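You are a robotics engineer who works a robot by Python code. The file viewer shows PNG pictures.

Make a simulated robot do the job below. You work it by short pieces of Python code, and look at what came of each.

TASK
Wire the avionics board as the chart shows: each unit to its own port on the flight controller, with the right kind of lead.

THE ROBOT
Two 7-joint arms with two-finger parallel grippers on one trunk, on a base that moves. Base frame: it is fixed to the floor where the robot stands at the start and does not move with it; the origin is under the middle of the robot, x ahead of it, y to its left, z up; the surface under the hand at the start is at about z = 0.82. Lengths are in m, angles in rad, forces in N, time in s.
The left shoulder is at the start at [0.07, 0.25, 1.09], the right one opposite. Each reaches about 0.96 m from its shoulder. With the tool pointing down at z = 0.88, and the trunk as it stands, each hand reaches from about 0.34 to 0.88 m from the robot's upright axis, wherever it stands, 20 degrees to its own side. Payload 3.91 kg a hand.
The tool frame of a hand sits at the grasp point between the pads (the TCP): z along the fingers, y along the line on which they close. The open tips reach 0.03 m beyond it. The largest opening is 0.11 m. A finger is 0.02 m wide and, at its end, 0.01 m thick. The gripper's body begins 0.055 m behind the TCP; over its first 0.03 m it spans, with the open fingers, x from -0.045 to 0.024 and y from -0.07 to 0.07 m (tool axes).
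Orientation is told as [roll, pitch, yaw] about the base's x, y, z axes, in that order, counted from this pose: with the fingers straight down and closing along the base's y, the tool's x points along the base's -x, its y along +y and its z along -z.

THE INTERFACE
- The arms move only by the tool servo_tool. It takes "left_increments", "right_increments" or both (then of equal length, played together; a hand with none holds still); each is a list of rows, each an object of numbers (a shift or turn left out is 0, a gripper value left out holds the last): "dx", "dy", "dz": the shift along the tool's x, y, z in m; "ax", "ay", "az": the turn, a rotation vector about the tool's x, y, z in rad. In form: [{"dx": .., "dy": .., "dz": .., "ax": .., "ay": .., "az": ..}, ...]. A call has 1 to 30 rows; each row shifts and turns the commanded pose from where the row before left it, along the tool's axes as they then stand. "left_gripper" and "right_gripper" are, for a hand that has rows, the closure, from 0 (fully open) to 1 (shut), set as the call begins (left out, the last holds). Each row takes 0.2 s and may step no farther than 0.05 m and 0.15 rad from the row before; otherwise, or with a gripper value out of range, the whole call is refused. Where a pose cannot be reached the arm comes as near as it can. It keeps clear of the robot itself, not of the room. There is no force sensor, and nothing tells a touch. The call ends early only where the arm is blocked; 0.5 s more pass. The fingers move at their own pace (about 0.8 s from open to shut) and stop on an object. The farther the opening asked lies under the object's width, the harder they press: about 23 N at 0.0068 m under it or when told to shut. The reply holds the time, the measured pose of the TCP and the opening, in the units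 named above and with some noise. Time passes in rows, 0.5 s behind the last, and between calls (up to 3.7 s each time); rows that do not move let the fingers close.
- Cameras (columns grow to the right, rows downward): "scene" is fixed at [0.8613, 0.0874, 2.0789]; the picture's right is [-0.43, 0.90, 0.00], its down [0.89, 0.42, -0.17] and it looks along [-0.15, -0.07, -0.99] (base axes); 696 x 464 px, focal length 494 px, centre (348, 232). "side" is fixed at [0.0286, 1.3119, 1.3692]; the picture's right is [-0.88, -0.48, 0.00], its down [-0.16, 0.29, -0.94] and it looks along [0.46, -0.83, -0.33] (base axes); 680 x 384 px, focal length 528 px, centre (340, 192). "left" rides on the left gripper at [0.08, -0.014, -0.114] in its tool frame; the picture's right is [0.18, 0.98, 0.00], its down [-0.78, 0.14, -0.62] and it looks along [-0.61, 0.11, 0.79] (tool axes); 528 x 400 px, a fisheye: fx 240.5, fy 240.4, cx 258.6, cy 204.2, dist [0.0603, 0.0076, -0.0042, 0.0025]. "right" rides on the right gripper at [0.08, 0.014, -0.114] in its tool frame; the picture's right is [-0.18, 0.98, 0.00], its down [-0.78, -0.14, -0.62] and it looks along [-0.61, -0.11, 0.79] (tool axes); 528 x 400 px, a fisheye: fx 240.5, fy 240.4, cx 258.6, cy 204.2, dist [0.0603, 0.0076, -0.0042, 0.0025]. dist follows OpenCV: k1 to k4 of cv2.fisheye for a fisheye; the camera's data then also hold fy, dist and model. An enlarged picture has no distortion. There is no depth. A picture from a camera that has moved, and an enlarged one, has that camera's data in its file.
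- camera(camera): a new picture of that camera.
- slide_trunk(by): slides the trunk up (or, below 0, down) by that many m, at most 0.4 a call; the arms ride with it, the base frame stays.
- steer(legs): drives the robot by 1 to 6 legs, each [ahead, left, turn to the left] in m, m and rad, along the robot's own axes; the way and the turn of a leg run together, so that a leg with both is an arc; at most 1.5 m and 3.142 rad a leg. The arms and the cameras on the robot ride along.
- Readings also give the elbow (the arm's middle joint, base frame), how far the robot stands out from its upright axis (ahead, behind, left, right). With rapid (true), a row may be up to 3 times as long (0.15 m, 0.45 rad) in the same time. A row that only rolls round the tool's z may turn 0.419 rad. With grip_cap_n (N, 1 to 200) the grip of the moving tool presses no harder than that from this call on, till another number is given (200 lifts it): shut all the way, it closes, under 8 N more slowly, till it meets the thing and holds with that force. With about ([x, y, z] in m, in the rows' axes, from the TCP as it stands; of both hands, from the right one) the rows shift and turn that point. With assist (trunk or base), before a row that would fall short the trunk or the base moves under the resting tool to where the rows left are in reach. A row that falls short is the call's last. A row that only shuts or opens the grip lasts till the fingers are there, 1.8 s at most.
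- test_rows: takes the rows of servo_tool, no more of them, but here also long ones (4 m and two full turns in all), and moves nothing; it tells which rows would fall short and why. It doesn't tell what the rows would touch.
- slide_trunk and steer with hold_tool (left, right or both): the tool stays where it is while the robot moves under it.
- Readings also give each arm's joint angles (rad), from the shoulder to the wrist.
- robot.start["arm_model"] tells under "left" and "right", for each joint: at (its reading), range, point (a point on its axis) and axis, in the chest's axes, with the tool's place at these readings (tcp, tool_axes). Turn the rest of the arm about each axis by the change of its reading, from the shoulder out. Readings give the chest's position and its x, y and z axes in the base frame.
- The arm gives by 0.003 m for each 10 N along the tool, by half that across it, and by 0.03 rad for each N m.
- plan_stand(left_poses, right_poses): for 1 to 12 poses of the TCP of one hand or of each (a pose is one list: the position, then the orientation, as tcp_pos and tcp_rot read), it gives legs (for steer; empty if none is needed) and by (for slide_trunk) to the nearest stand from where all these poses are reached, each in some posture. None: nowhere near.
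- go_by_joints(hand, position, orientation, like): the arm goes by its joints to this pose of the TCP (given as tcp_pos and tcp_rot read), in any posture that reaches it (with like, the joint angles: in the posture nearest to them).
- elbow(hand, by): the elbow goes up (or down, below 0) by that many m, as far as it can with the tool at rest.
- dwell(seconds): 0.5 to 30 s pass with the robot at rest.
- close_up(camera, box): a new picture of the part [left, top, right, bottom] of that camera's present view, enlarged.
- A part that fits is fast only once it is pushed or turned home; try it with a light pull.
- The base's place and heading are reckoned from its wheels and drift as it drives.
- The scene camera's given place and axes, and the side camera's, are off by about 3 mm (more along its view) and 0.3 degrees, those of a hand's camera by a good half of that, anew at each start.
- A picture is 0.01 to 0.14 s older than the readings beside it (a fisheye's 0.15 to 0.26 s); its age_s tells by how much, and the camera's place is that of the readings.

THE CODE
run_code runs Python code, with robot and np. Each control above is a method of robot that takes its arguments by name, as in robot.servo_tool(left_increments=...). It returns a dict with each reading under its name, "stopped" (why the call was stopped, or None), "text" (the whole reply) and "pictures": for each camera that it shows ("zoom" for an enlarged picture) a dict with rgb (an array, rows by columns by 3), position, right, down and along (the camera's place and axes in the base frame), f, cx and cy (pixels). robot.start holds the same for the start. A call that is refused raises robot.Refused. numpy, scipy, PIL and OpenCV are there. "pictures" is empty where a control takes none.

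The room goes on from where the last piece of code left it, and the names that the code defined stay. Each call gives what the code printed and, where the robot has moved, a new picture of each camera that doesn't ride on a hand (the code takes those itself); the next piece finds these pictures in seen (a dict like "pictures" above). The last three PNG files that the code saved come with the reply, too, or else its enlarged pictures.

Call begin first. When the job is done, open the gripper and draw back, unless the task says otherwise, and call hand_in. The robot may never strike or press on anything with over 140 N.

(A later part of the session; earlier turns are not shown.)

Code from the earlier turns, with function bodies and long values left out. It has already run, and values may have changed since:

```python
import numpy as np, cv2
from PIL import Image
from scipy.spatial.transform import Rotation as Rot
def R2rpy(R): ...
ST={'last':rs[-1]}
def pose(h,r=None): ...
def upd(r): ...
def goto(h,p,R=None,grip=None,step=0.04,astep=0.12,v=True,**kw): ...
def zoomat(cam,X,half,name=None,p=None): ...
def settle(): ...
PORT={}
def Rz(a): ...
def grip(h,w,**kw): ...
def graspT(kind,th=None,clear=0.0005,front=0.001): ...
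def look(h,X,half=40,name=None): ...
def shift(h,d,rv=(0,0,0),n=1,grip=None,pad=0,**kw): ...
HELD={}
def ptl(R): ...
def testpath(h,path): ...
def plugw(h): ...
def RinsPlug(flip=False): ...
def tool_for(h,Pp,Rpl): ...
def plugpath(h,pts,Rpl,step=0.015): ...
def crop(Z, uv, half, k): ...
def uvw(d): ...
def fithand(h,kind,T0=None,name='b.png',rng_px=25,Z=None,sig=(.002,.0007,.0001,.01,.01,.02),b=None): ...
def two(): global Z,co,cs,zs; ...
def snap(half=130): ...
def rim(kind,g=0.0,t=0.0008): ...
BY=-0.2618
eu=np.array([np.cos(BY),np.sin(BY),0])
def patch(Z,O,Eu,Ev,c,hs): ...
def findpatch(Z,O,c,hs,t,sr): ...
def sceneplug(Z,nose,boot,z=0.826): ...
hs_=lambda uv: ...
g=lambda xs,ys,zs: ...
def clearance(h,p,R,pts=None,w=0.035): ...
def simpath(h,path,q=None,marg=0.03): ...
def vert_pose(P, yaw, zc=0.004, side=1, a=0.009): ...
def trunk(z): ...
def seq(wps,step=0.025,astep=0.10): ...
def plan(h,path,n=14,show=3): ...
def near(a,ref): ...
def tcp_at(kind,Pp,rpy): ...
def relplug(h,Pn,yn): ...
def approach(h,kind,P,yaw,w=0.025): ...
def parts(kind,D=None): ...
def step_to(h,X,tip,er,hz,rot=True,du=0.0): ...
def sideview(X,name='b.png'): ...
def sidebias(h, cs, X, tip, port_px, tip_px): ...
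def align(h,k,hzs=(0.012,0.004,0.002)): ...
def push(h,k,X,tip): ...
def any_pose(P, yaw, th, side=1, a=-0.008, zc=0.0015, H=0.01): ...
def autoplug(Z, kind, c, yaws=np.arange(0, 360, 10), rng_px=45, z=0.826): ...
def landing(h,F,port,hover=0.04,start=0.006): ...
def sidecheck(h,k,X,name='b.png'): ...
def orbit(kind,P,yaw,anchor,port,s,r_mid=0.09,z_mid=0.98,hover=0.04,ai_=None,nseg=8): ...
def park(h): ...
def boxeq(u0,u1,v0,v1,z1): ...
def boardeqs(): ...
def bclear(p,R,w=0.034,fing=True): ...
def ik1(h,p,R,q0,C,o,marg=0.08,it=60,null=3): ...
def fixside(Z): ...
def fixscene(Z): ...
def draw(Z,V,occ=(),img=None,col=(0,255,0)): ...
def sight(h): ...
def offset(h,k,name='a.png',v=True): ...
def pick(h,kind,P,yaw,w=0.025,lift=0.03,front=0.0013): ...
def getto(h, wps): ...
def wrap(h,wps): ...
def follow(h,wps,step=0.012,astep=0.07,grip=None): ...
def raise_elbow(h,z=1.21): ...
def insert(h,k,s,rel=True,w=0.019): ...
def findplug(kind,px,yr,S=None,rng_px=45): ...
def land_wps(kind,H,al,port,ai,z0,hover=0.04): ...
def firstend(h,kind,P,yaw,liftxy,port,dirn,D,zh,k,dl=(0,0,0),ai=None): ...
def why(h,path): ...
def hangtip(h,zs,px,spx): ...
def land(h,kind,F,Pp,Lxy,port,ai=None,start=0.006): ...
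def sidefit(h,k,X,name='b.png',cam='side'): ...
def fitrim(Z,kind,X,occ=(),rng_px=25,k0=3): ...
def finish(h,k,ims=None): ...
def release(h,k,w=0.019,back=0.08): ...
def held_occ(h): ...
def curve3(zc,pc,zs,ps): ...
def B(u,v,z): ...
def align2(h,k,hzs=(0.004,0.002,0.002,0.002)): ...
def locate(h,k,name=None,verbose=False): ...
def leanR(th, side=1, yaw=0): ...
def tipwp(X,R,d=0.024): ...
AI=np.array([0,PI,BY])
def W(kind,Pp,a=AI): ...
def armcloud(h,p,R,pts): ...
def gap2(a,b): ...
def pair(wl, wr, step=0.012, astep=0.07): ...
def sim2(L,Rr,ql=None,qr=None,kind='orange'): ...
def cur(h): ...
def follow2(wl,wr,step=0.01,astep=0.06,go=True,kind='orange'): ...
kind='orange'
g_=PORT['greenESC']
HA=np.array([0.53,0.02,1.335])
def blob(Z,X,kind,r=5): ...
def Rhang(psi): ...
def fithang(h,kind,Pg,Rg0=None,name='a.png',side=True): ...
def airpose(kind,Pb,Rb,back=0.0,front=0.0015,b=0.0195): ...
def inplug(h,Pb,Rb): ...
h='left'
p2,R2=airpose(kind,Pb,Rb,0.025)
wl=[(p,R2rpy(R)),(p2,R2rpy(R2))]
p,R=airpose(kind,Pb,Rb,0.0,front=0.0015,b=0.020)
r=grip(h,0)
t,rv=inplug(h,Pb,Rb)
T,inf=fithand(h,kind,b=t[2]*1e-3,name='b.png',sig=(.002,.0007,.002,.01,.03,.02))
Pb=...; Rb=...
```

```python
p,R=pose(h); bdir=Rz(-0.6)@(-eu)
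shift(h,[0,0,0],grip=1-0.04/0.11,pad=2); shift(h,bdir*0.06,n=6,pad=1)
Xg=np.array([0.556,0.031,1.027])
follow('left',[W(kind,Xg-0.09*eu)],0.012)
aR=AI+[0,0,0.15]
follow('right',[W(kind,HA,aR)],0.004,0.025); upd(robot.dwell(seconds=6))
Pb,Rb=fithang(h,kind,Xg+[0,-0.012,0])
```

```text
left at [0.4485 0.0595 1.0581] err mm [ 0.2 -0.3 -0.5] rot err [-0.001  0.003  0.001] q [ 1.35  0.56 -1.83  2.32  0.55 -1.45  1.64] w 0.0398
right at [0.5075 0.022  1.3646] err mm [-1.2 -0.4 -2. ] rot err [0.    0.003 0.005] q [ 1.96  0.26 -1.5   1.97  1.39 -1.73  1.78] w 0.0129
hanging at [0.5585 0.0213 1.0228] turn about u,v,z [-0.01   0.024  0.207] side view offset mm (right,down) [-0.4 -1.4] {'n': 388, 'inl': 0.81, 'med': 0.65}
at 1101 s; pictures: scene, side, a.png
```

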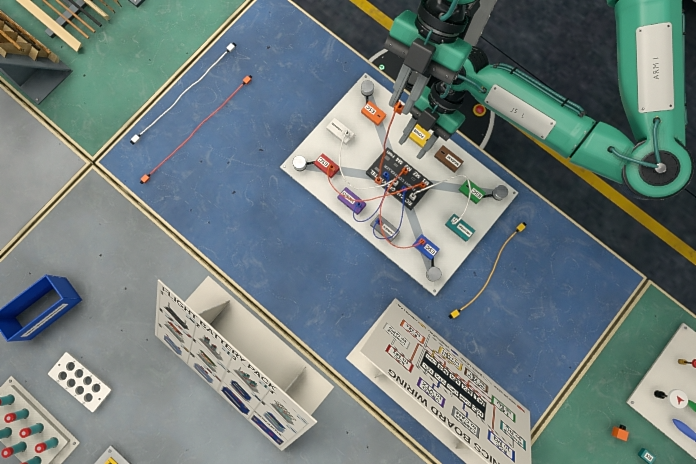

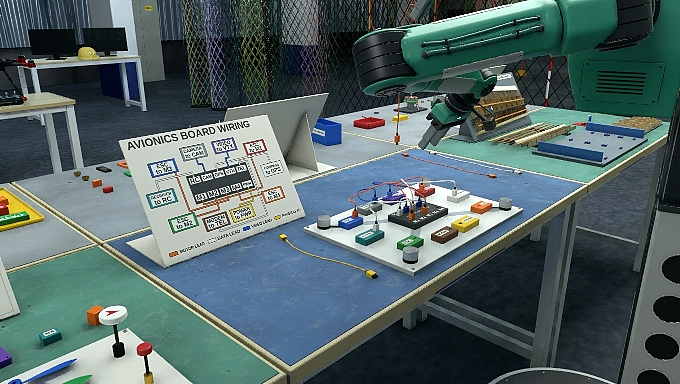

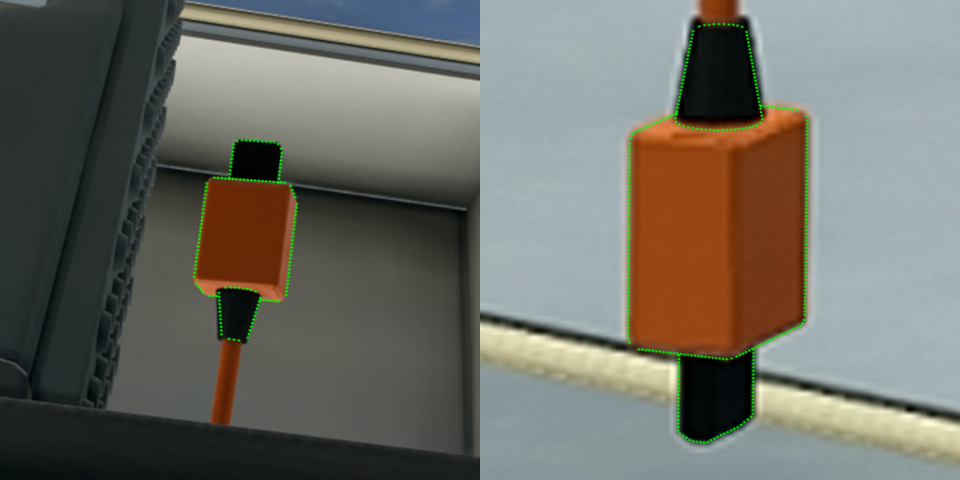

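```python
def airgrab(h,kind,Pb,Rb,front=0.002,b=0.0208):
    o='right' if h=='left' else 'left'
    p,R=airpose(kind,Pb,Rb,0.06,front,b); p2,R2=airpose(kind,Pb,Rb,0.02,front,b); p3,R3=airpose(kind,Pb,Rb,0.0,front,b)
    w=[(p,R2rpy(R)),(p2,R2rpy(R2)),(p3,R2rpy(R3))]
    follow2(*((w,[cur(o)]*3) if h=='left' else ([cur(o)]*3,w)),go=False,kind=kind); follow(h,w[:2],0.012); settle()
    Pb,Rb=fithang(h,kind,Pb,Rb,None); print(inplug(h,Pb,Rb))
    p,R=airpose(kind,Pb,Rb,0.0,front,b); goto(h,p,R,grip=1-0.028/0.11,step=0.006); settle()
    for it in range(3):
        Pb,Rb=fithang(h,kind,Pb,Rb,'a.png'); print(inplug(h,Pb,Rb))
        p,R=airpose(kind,Pb,Rb,0.0,front,b); d=p-pose(h)[0]; e=Rb.T@d
        if abs(e[0])<0.0006 and abs(e[1])<0.001 and abs(e[2])<0.0012 or it==2: break
        shift(h,d*0.8,pad=2)
    return Pb,Rb
def airclose(h,kind,Pb,Rb):
    r=grip(h,0); print(r[h+'_width']); settle()
    t,rv=inplug(h,Pb,Rb)
    T,inf=fithand(h,kind,b=t[2]*1e-3,name='b.png',sig=(.002,.0007,.003,.01,.03,.02)); print(inf)
    HELD[h]=dict(kind=kind,T=T,b=inf['tcp_in_plug'][2]*1e-3)
    zoomat('side',Pb+[0,0,0.01],18,'c.png')
Pb,Rb=airgrab(h,kind,Pb,Rb)
airclose(h,kind,Pb,Rb)
```

```text
{'ok': True, 'gap': np.float64(0.08), 'gap_at': '10/11', 'span': array([0.314, 0.312, 0.311, 0.31 , 0.309, 0.309, 0.308, 0.308, 0.309, 0.31 , 0.311, 0.311]), 'margin': {'left': np.float64(0.23), 'right': np.float64(0.35)}, 'ql': array([ 1.44,  0.4 , -1.85,  2.  ,  0.72, -1.38,  1.73]), 'qr': array([ 2.24,  0.25, -1.79,  1.97,  1.56, -1.42,  1.8 ])}
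left at [0.5203 0.0231 1.0585] err mm [ 1.7 -0.7  2. ] rot err [0.006 0.004 0.002] q [ 1.33  0.42 -1.74  2.06  0.66 -1.5   1.69] w 0.0398
hanging at [0.5624 0.0205 1.0228] turn about u,v,z [0.    0.039 0.234] side view offset mm (right,down) [ 2.8 -0.8] {'n': 371, 'inl': 0.74, 'med': 0.78}
(array([-34.39,  -1.46,  43.79]), array([0.026, 0.01 , 0.005]))
left at [0.5426 0.0207 1.054 ] err mm [-0.3 -0.2 -2.1] rot err [ 0.002 -0.003 -0.   ] w 0.0282
hanging at [0.5653 0.021  1.0198] turn about u,v,z [-0.009  0.054  0.25 ] side view offset mm (right,down) [ 5.8 -3.6] {'n': 183, 'inl': 0.7, 'med': 0.62}
(array([-33.13,   0.17,  24.89]), array([ 0.007,  0.017, -0.008]))
hanging at [0.5649 0.0202 1.0208] turn about u,v,z [-0.009  0.048  0.248] side view offset mm (right,down) [-0.5 -0.6] {'n': 247, 'inl': 0.55, 'med': 0.78}
(array([-33.55,   0.45,  22.46]), array([ 0.005,  0.011, -0.009]))
hanging at [0.56   0.0204 1.0237] turn about u,v,z [0.01  0.033 0.182] side view offset mm (right,down) [-2.3  1. ] {'n': 224, 'inl': 0.69, 'med': 0.59}
(array([-29.79,   0.02,  14.73]), array([-0.059, -0.005,  0.008]))
0.0131
{'n': 103, 'inl': 0.82, 'med': 0.42, 'tcp_in_plug': [-29.0, -0.04, 14.47], 'rot': [-0.001, 0.003, -0.016]}
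at 1107 s; pictures: scene, side, a.png, b.png, c.png
```

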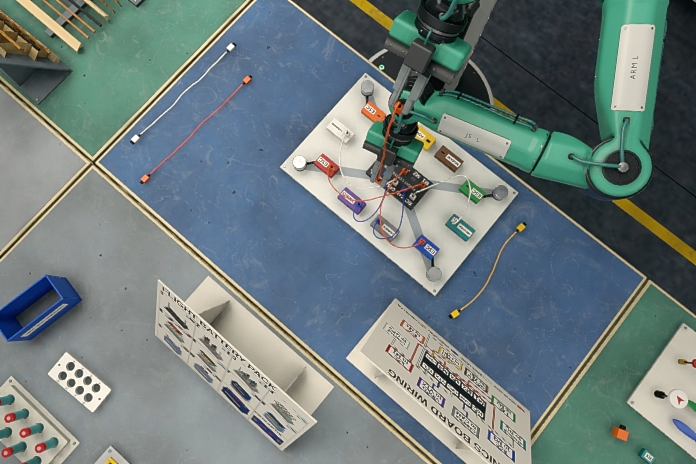

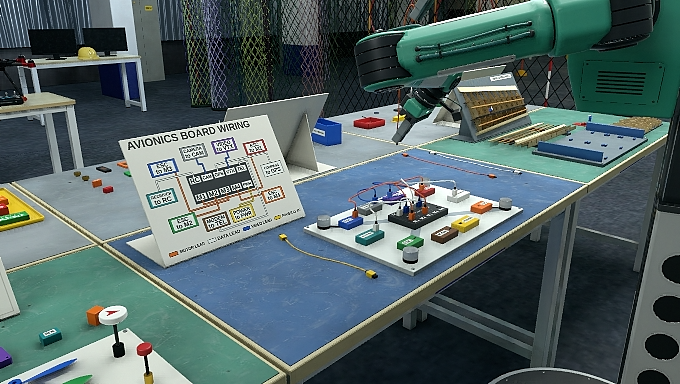

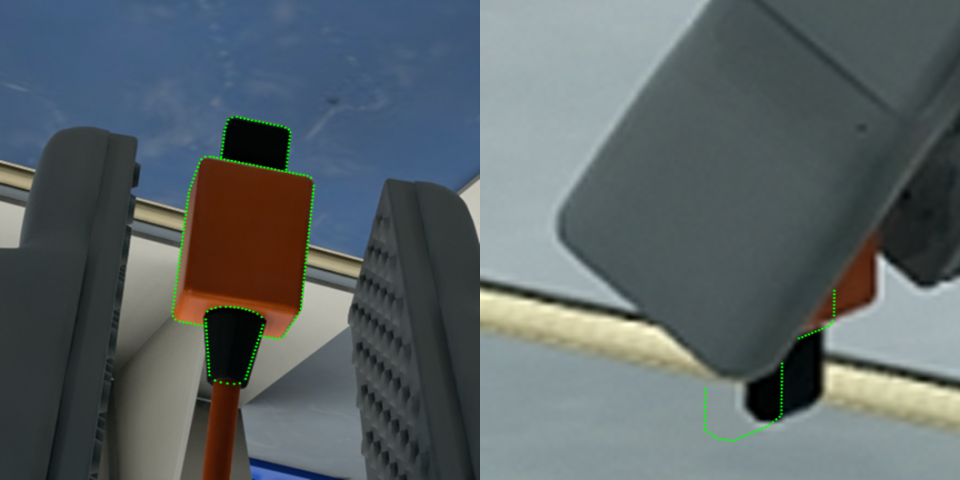

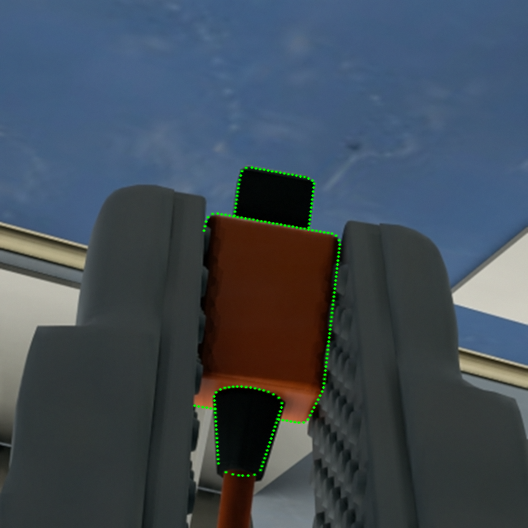

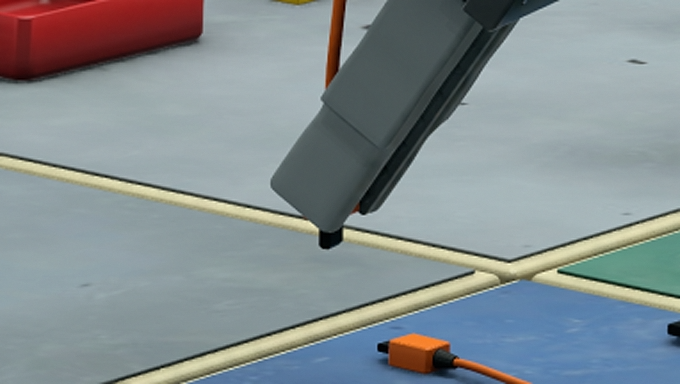

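```python
def airadjust(h,kind,a=-0.0328,b=0.020,w=0.0168):
    Rp,tp=HELD[h]['T']; t=-Rp.T@tp; Pp,Rpl=plugw(h); d=np.array([a-t[0],0,b-t[2]]); print('shift in plug axes',np.round(d*1000,1))
    grip(h,w); shift(h,Rpl@d,n=3,pad=2); upd(robot.dwell(seconds=2))
    i1=look(h,Pp+[0,0,0.009],42)['rgb']; print('open',ST['last'][h+'_width'])
    return Pp,Rpl,i1
Pb,Rb,i1=airadjust(h,kind)
Image.fromarray(i1).save('a.png'); zoomat('side',Pb+[0,0,0.01],18,'c.png')
```

```text
shift in plug axes [-3.8  0.   5.6]
open 0.0169
at 1111 s; pictures: scene, side, a.png, c.png
```

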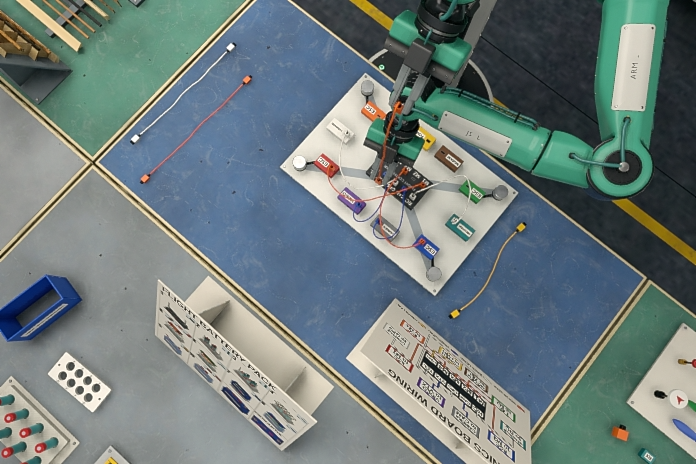

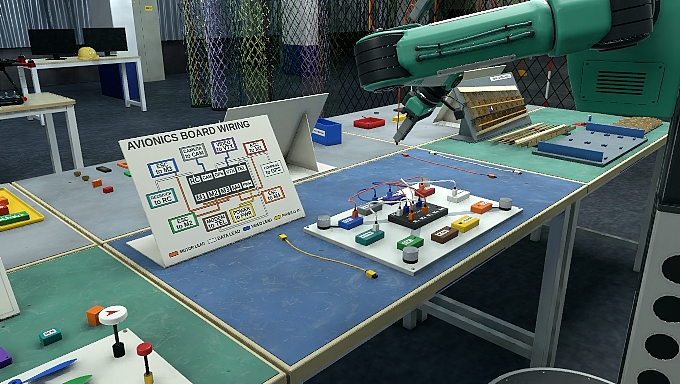

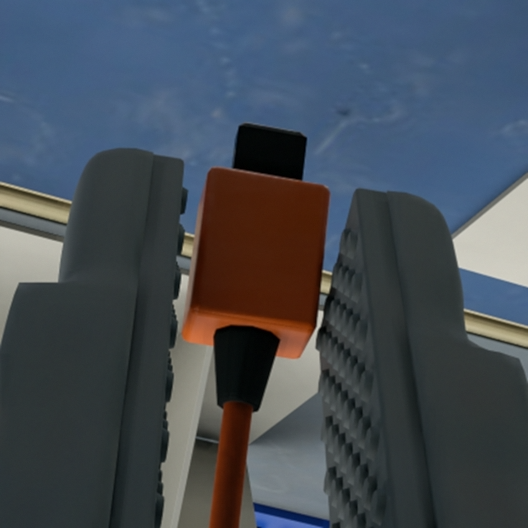

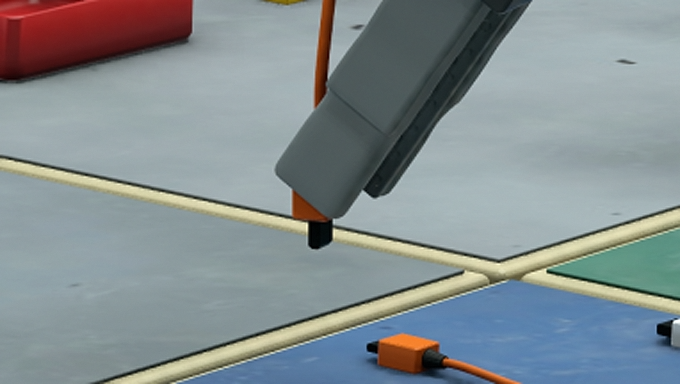

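```python
airclose(h,kind,Pb,Rb)
```

```text
0.013
{'n': 97, 'inl': 0.88, 'med': 0.47, 'tcp_in_plug': [-33.11, -0.08, 19.43], 'rot': [-0.007, 0.006, -0.018]}
at 1112 s; pictures: scene, side, b.png, c.png
```

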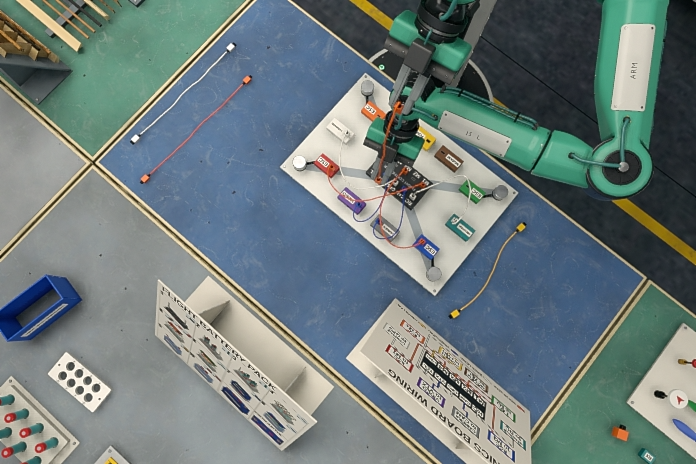

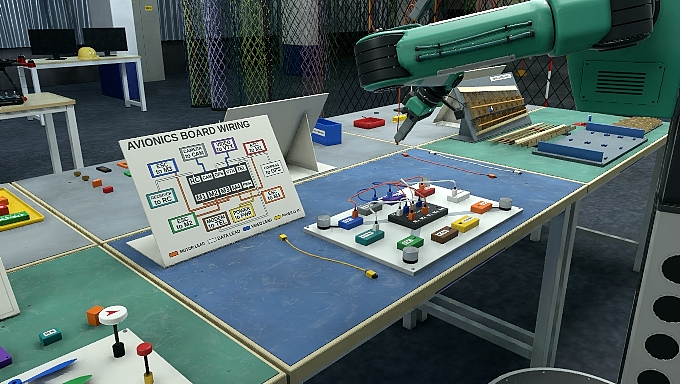

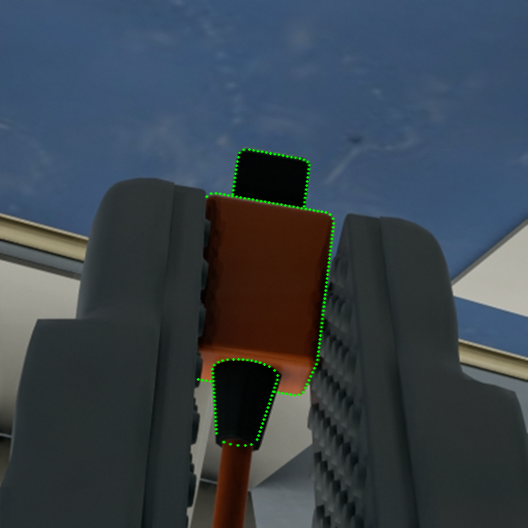

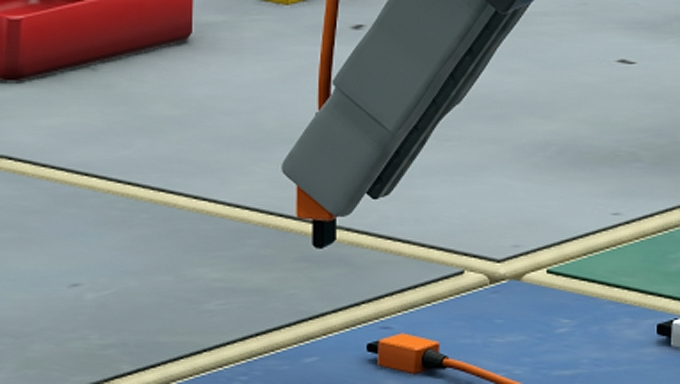

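```python
aR=AI+[0,0,0.5]
wl=[W(kind,B(20,60,185),AI+[0,0,0.1]),W(kind,B(-30,110,165)),W(kind,B(-90,140,135)),W(kind,B(-135,148,85))]
wr=[W(kind,B(45,-50,420),AI+[0,0,0.3]),W(kind,B(25,-60,330),aR),W(kind,B(-10,-50,240),aR),W(kind,B(-30,-40,170),aR)]
follow2(wl,wr); settle()
zoomat('side',B(-60,100,70),65,'a.png'); zoomat('scene',B(-60,100,50),75,'b.png'); L=look('left',g_,70,'c.png')
```

```text
{'ok': True, 'gap': np.float64(0.075), 'gap_at': '3/39', 'span': array([0.303, 0.281, 0.265, 0.254, 0.246, 0.243, 0.236, 0.232, 0.231, 0.231, 0.232]), 'margin': {'left': np.float64(0.05), 'right': np.float64(0.21)}, 'ql': array([ 1.04,  1.15, -1.98,  2.44,  0.04, -1.1 ,  1.51]), 'qr': array([ 1.53,  0.22, -2.03,  2.24,  0.65, -1.44,  1.99])}
left [0.3664 0.2413 0.966 ] [ 1.3  1.9 -0.9] [ 1.09  1.14 -2.04  2.44  0.02 -1.09  1.53]
right [0.4185 0.0234 1.0514] [ 0.8  3.4 -0.5] [ 1.45  0.24 -1.96  2.23  0.62 -1.5   1.92]
at 1122 s; pictures: scene, side, a.png, b.png, c.png
```

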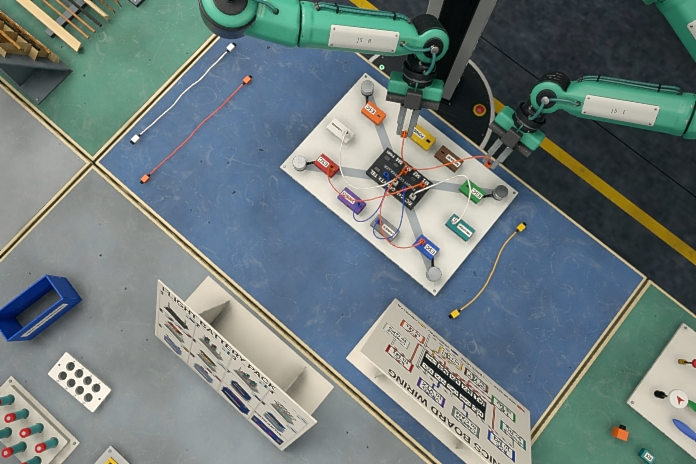

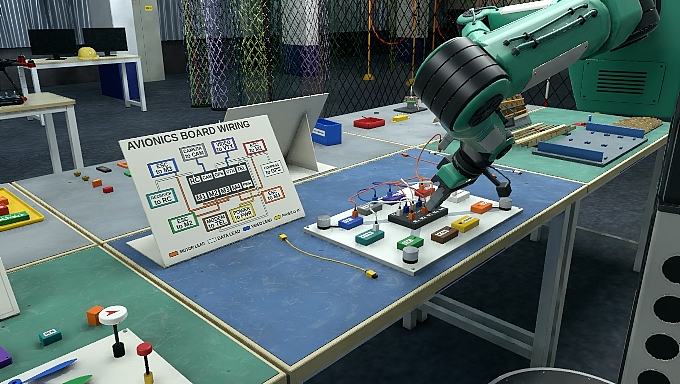

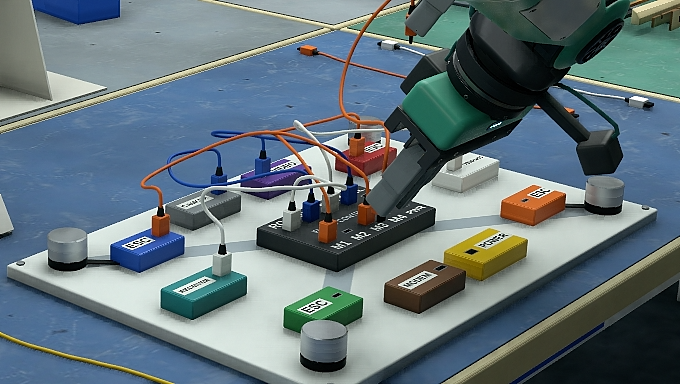

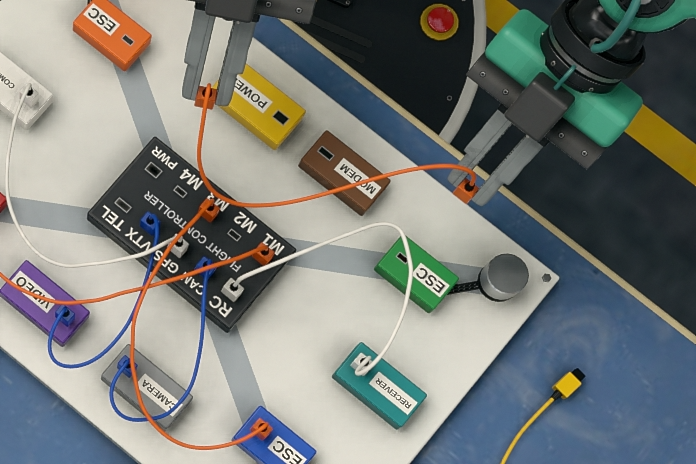

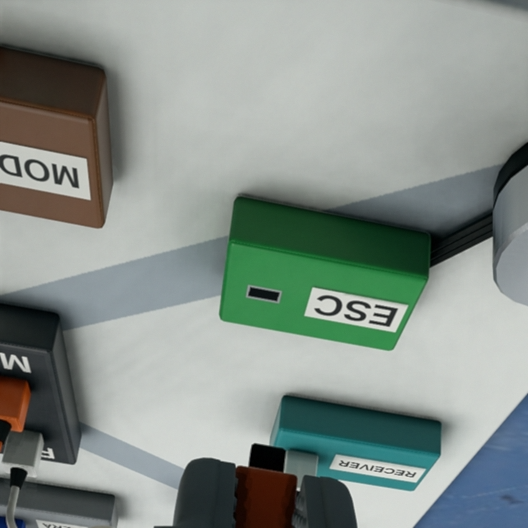

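```python
wl=[W(kind,B(-128,148,35)),W(kind,g_+[0,0,0.024])]
wr=[W(kind,B(-20,-40,140),aR),W(kind,B(-10,-35,135),aR)]
follow2(wl,wr,0.007); settle()
h='left'
T,inf=fithand(h,kind,b=HELD[h]['b'],name=None); print(inf); HELD[h]['T']=T
X,tip,er=align(h,'greenESC',(0.012,0.005,0.004))
s=sidefit(h,'greenESC',X)
zoomat('side',B(-60,100,70),65,'c.png')
```

```text
{'ok': True, 'gap': np.float64(0.106), 'gap_at': '12/13', 'span': array([0.232, 0.233, 0.234, 0.235, 0.237, 0.238, 0.24 , 0.241, 0.239, 0.236, 0.234, 0.232, 0.23 , 0.23 ]), 'margin': {'left': np.float64(0.1), 'right': np.float64(0.3)}, 'ql': array([ 0.97,  1.02, -1.95,  2.22,  0.02, -1.02,  1.54]), 'qr': array([ 1.39,  0.28, -1.99,  2.14,  0.54, -1.43,  1.86])}
left [0.4043 0.2285 0.9053] [ 1.  -0.4 -0.4] [ 1.05  1.01 -2.04  2.24  0.   -1.02  1.6 ]
right [0.4387 0.0185 1.0158] [ 0.4 -1.1 -1.1] [ 1.42  0.26 -2.02  2.15  0.55 -1.42  1.9 ]
{'n': 97, 'inl': 0.95, 'med': 0.45, 'tcp_in_plug': [-33.12, -0.04, 19.42], 'rot': [-0.008, -0.004, -0.018]}
greenESC tip-port uvz [-1.23  0.55 13.85] turn [-0.016  0.003 -0.001] n=4 rim=True res=0.08 su=0.38 d=[ 0.29 -0.21  0.19] rv=[-0.002  0.     0.002]
greenESC tip-port uvz [-0.65  0.02 12.96] turn [-0.005 -0.005 -0.001] n=4 rim=True res=0.05 su=0.36 d=[ 0.4   0.31 -0.01] rv=[-0.001  0.    -0.   ]
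greenESC tip-port uvz [-0.52  0.02  4.38] turn [ 0.005 -0.    -0.001] n=4 rim=True res=0.07 su=0.38 d=[-0.76 -1.31 -1.09] rv=[-0.002  0.001  0.002]
greenESC tip-port uvz [ 0.17 -0.14  4.39] turn [ 0.005 -0.    -0.   ] n=4 rim=True res=0.06 su=0.37 d=[-1.22 -1.23 -0.9 ] rv=[-0.002  0.    -0.   ]
side: along sight 0.8 mm -> tip-port [ 0.86 -0.08  3.99] rim shift 9 -30 px per mm [-14.5   4.2]
at 1128 s; pictures: scene, side, a.png, b.png, c.png
```

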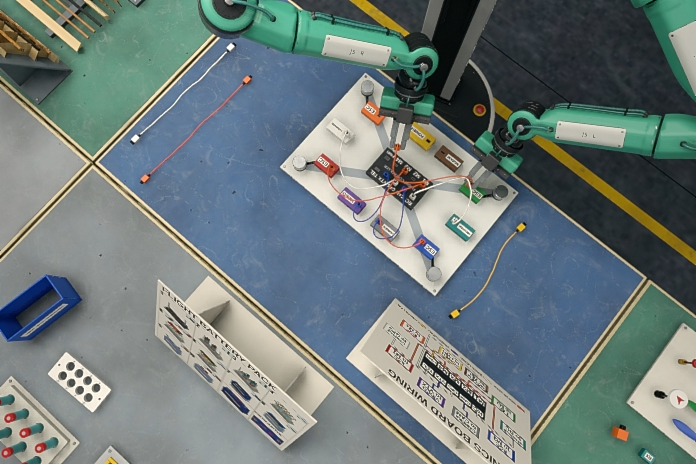

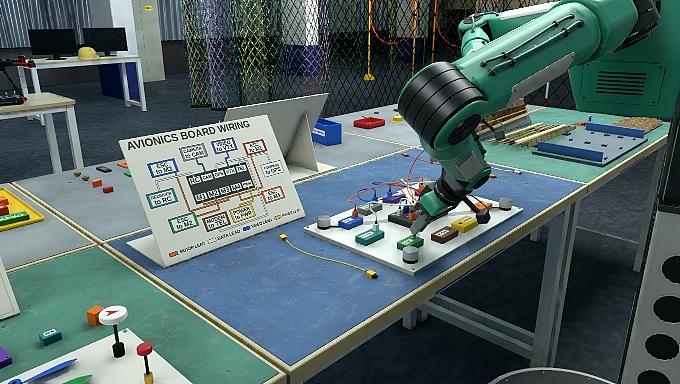

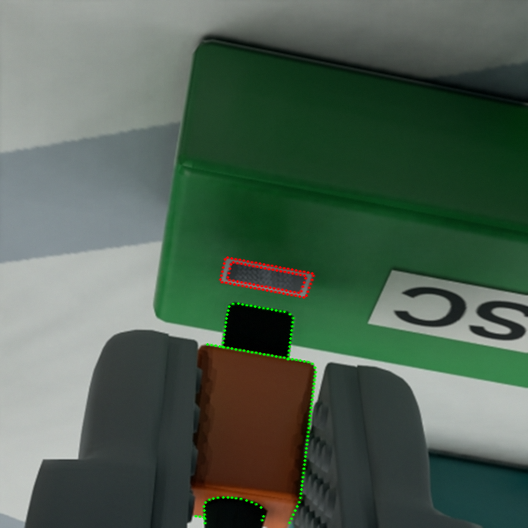

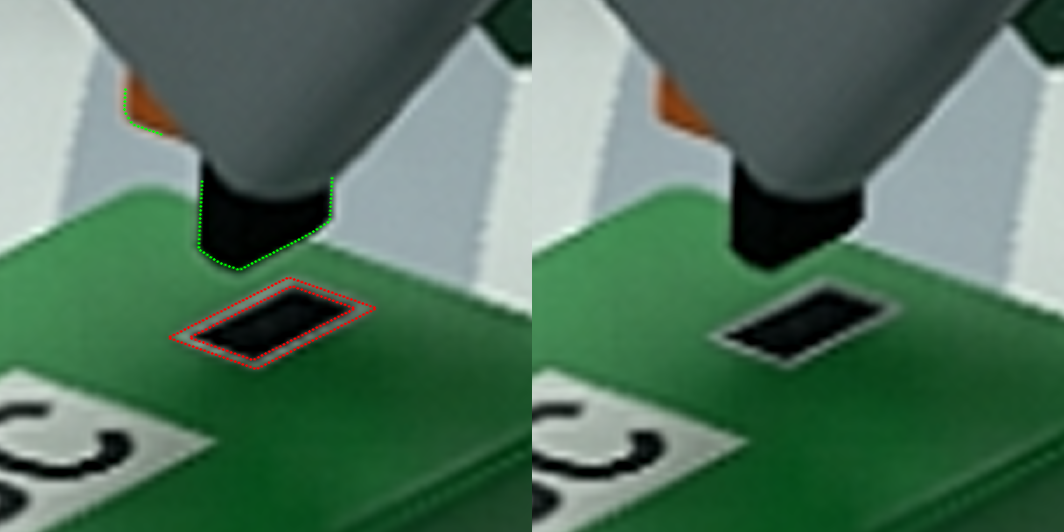

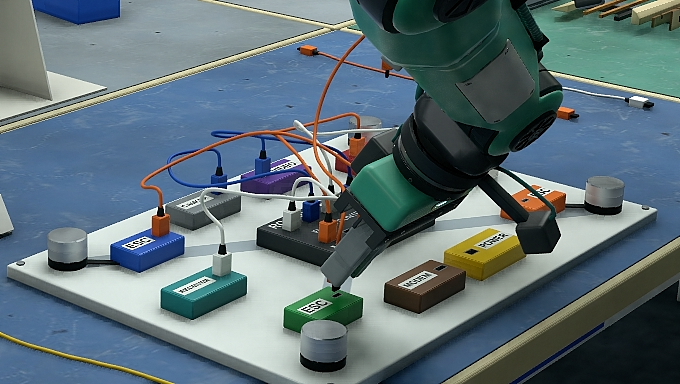

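```python
ok=insert(h,'greenESC',0.0008,rel=False)
if ok: release(h,'greenESC',w=0.02,back=0.02)
zoomat('side',B(-60,100,70),65,'c.png')
```

```text
greenESC tip-port uvz [ 0.91 -0.07  3.97] turn [ 0.005 -0.    -0.   ] n=4 rim=True res=0.07 su=0.37 d=[-1.27 -1.24 -0.87] rv=[-0.002  0.    -0.   ]
greenESC tip-port uvz [ 0.05 -0.2   2.11] turn [ 0.005 -0.     0.003] n=4 rim=True res=0.08 su=0.38 d=[-0.64 -1.07 -0.61] rv=[-0.002  0.001  0.003]
greenESC tip-port uvz [-0.28 -0.65 -1.54] turn [ 0.005 -0.     0.002] n=3 rim=True res=0.06 su=0.37 d=[-0.65 -1.23 -1.57] rv=[-0.002  0.     0.002]
greenESC tip-port uvz [-1.33 -0.82 -7.39] turn [ 0.008  0.011 -0.001] n=2 rim=False res=0.00 su=1.07 d=[ 1.22 -1.66 -0.98] rv=[-0.  0. -0.]
greenESC tip-port uvz [ 2.82  0.58 -9.52] turn [ 0.    -0.01  -0.003] n=1 rim=False res=0.00 su=2.97 d=[-2.77 -2.65 -1.11] rv=[-0.  0.  0.]
depth pressed -8.16, under pull -7.86 mm [-32.77, -0.08, 19.44] 0.55
holds: True
seated: gap 0.24 mm turn [0.01  0.01  0.023] {'n': 84, 'inl': 0.94, 'med': 0.48} n=3 rim=False res=0.01 su=0.70 d=[ 0.79 -1.9  -0.59] rv=[-0.     0.    -0.001]
at 1138 s; pictures: scene, side, a.png, b.png, c.png
```

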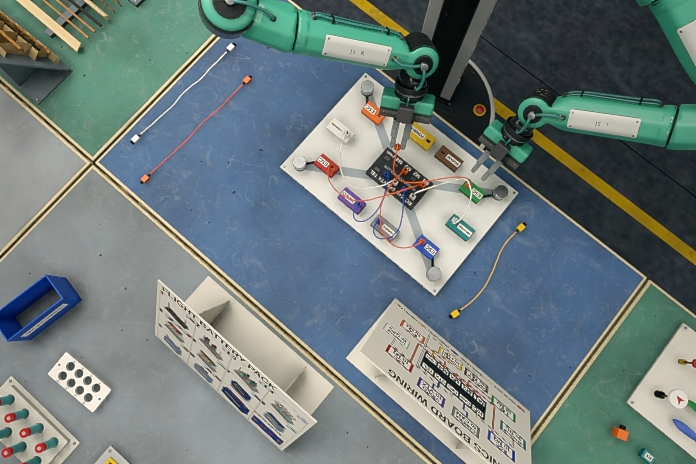

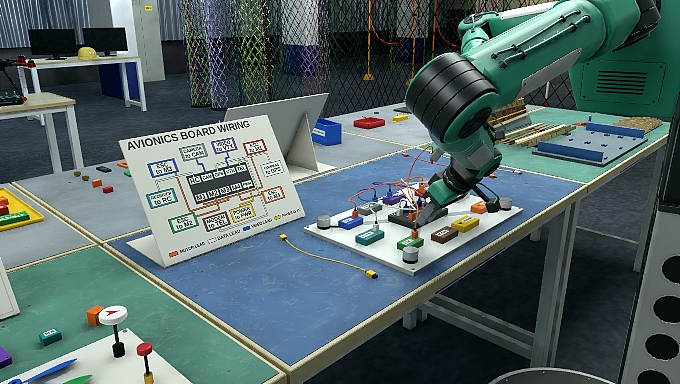

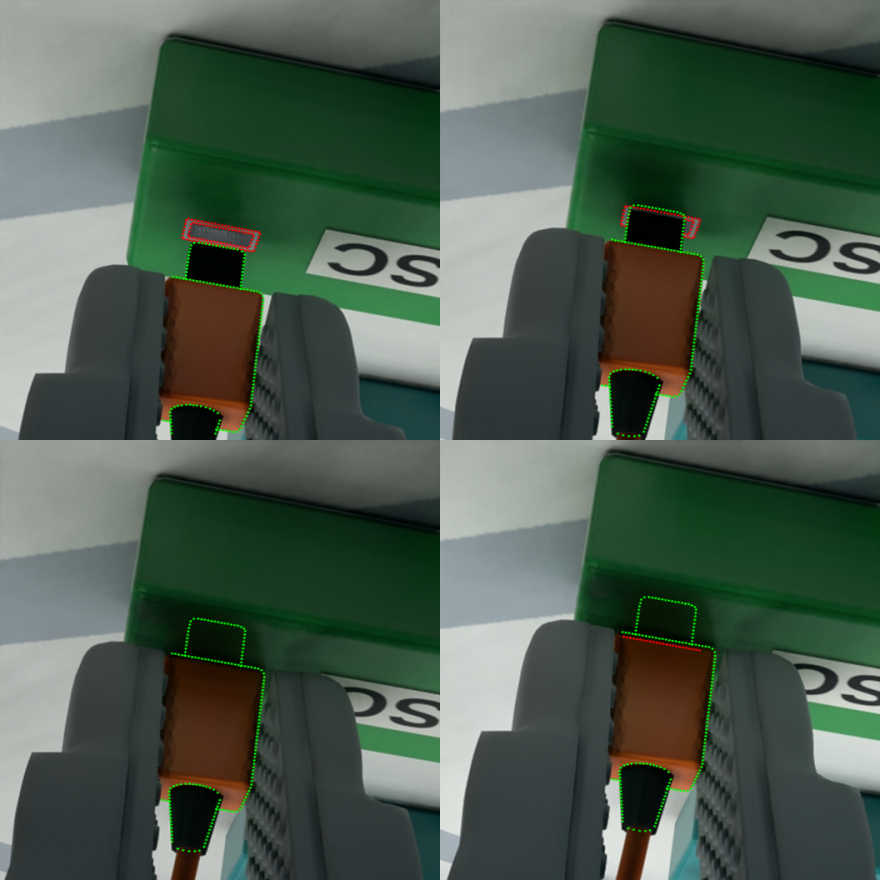

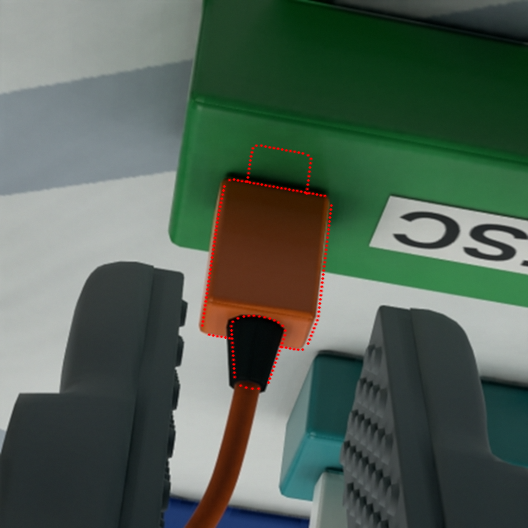

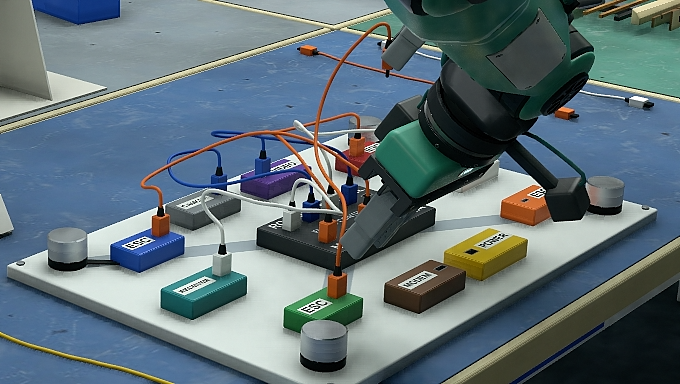

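```python
follow('left',[(pose('left')[0]+[0.0,0.05,0.03],np.array([0,-0.5,BY])),(np.array([0.43,0.42,1.05]),np.array([0,-0.3,BY])),(np.array([0.45,0.50,1.22]),np.array([0,-0.3,BY]))],0.02)
h='right'
wr=[W(kind,B(50,0,190),AI+[0,0,0.4]),W(kind,B(80,80,170),AI+[0,0,0.3]),W(kind,B(30,70,140),AI+[0,0,0.2]),W(kind,B(-20,35,115),AI)]
follow(h,wr,0.008); settle()
zoomat('side',B(-20,80,70),65,'a.png'); zoomat('scene',B(-20,80,50),75,'b.png')
```

```text
left at [0.4473 0.4986 1.2187] err mm [-2.7 -1.4 -1.3] rot err [-0.003 -0.002  0.   ] q [ 1.7   1.67 -1.56  2.11  1.58 -1.4   0.18] w 0.0202
right at [0.4466 0.1002 0.9962] err mm [-0.3 -0.2 -0.7] rot err [-0.004  0.004  0.003] q [ 1.32 -0.04 -1.91  1.82  0.76 -1.71  2.24] w 0.0129
at 1152 s; pictures: scene, side, a.png, b.png
```

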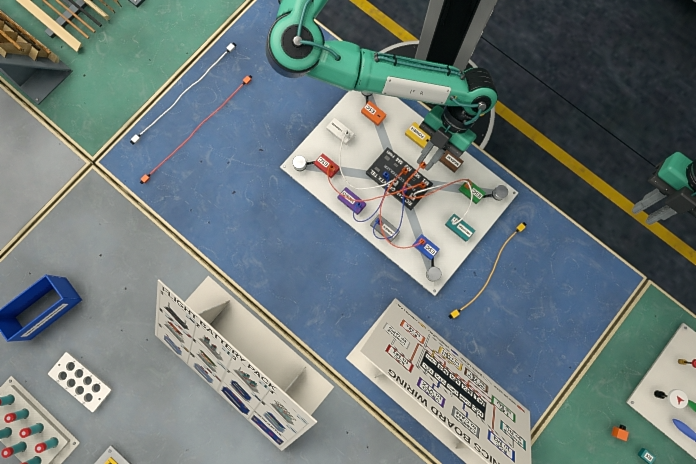

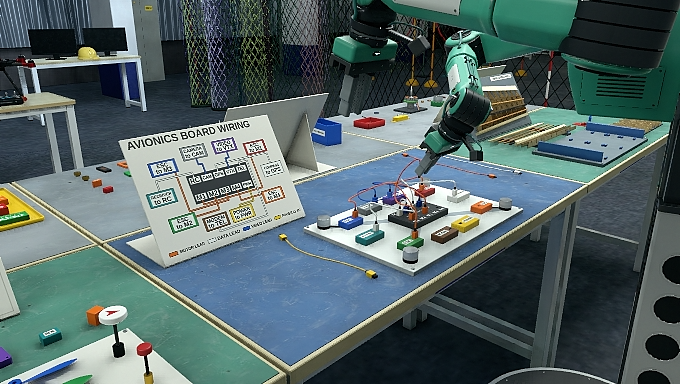

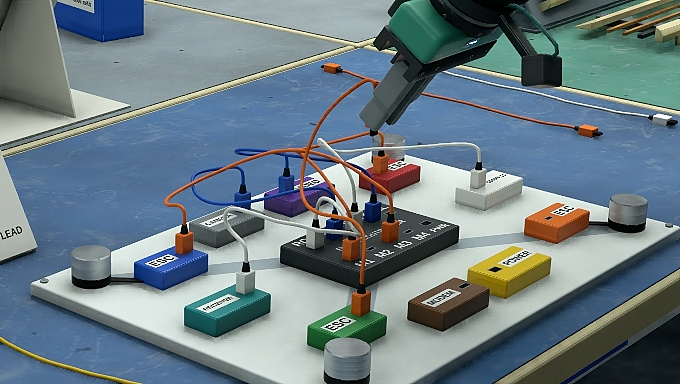

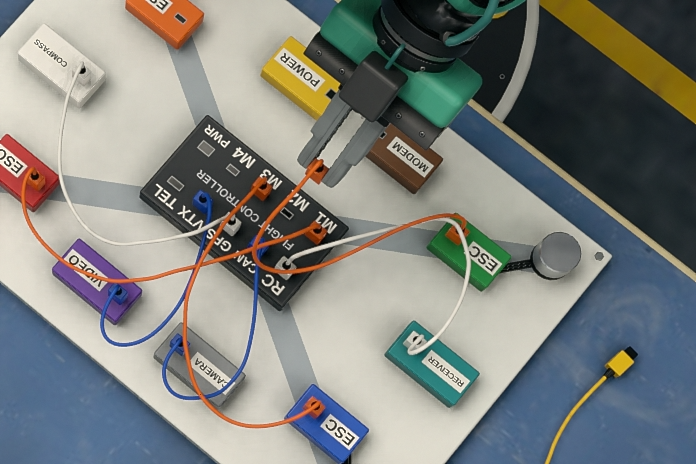

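```python
follow(h,[W(kind,B(-28,29,80)),W(kind,PORT['M2']+[0,0,0.05]-0.004*eu)],0.007); settle()
T,inf=fithand(h,kind,b=HELD[h]['b'],name=None); print(inf); HELD[h]['T']=T
X,tip,er=align(h,'M2',(0.026,0.012,0.004,0.003))
try: s=sidefit(h,'M2',X)
except Exception as e: print(e)
zoomat('side',B(-20,60,50),50,'c.png')
```

```text
right at [0.4407 0.0941 0.9319] err mm [-0.7 -1.6 -0.3] rot err [-0.002  0.001 -0.007] q [ 1.22 -0.05 -2.    1.74  0.65 -1.64  2.27] w 0.0129
{'n': 93, 'inl': 0.77, 'med': 0.43, 'tcp_in_plug': [-31.69, -0.01, 20.13], 'rot': [0.001, -0.012, 0.003]}
M2 tip-port uvz [-4.49  0.39 43.2 ] turn [ 0.002 -0.013  0.006] n=9 rim=True res=0.34 su=0.09 d=[-1.19 -2.36 -0.99] rv=[-0.001  0.001 -0.002]
M2 tip-port uvz [-0.66  0.61 26.21] turn [-0.004  0.003 -0.003] n=9 rim=True res=0.35 su=0.09 d=[ 0.5  -1.63  1.29] rv=[-0.002 -0.001 -0.002]
M2 tip-port uvz [ 0.5  -0.15 12.75] turn [-0.001 -0.005 -0.001] n=8 rim=True res=0.39 su=0.09 d=[-0.35 -0.14 -0.99] rv=[ 0.001 -0.002  0.002]
M2 tip-port uvz [0.75 0.87 3.49] turn [-0.002  0.003 -0.   ] n=8 rim=True res=0.43 su=0.09 d=[-1.14 -1.49  0.41] rv=[ 0.002 -0.006  0.001]
M2 tip-port uvz [-0.23 -0.06  2.39] turn [-0.002  0.003 -0.   ] n=8 rim=True res=0.48 su=0.10 d=[-2.11 -0.97 -0.69] rv=[0.    0.001 0.001]
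side: along sight -1.1 mm -> tip-port [-1.19  0.02  2.92] rim shift 3 -27 px per mm [-11.9   3.5]
at 1159 s; pictures: scene, side, a.png, b.png, c.png
```

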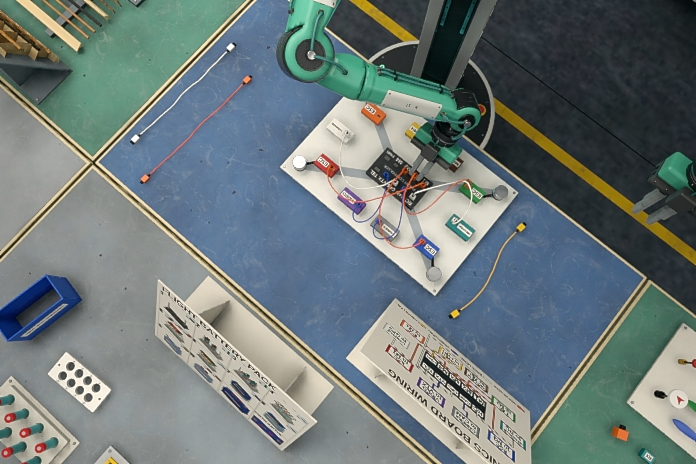

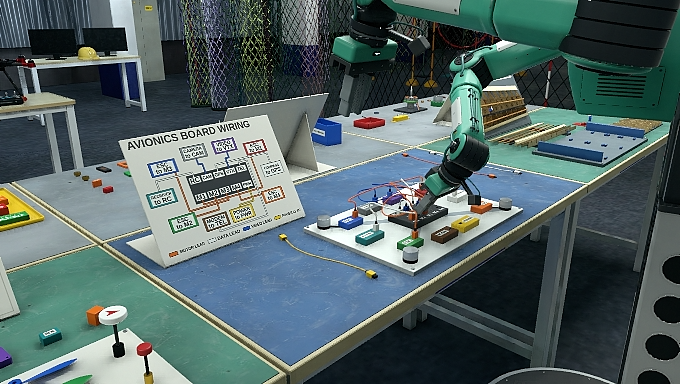

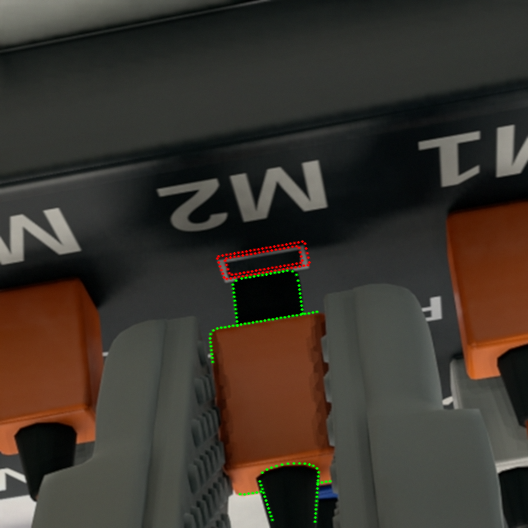

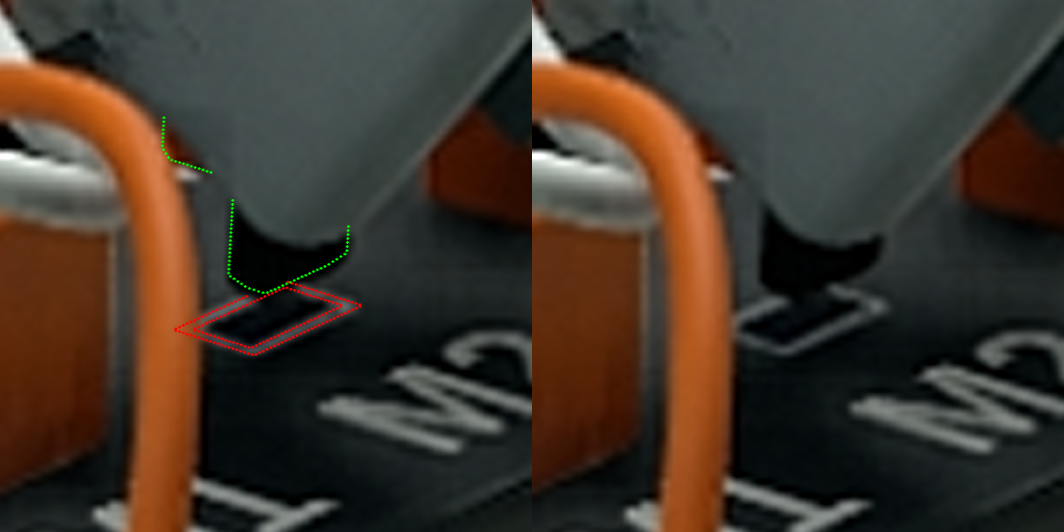

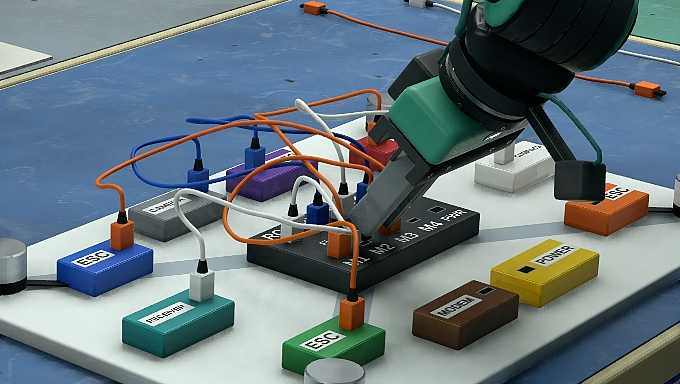

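```python
ok=insert(h,'M2',-0.0011,w=0.018)
zoomat('scene',B(-20,40,50),85,'c.png')
```

```text
M2 tip-port uvz [-1.18  0.    2.91] turn [-0.002  0.003  0.   ] n=8 rim=True res=0.45 su=0.09 d=[-2.12 -0.96 -0.68] rv=[-0.     0.     0.001]
M2 tip-port uvz [-0.58 -0.3   2.05] turn [-0.002  0.003  0.   ] n=8 rim=True res=0.36 su=0.10 d=[-0.05 -2.53 -0.11] rv=[0.    0.001 0.001]
M2 tip-port uvz [-0.13 -0.1   2.25] turn [-0.002  0.003  0.   ] n=8 rim=True res=0.44 su=0.09 d=[-0.53 -2.22 -0.12] rv=[-0.     0.001  0.001]
M2 tip-port uvz [-0.02 -0.09 -1.76] turn [-0.002  0.008  0.   ] n=8 rim=True res=0.41 su=0.09 d=[-2.04 -0.84 -0.  ] rv=[ 0.001 -0.002  0.002]
M2 tip-port uvz [ 0.14  0.22 -7.86] turn [0.006 0.018 0.003] n=6 rim=False res=0.07 su=0.10 d=[-1.52 -0.35  0.44] rv=[-0.001 -0.003 -0.001]
M2 tip-port uvz [ 0.03  0.28 -7.95] turn [ 0.003 -0.001  0.002] n=6 rim=False res=0.03 su=0.09 d=[-1.57 -1.44 -0.16] rv=[-0.001 -0.001 -0.   ]
depth pressed -7.80, under pull -7.94 mm [-31.14, -0.07, 20.16] 0.57
holds: True
seated: gap 0.41 mm turn [0.002 0.009 0.001] {'n': 84, 'inl': 0.92, 'med': 0.31} n=7 rim=False res=0.03 su=0.11 d=[-1.16 -0.87 -0.28] rv=[-0.002 -0.002 -0.   ]
at 1170 s; pictures: scene, side, a.png, b.png, c.png
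```

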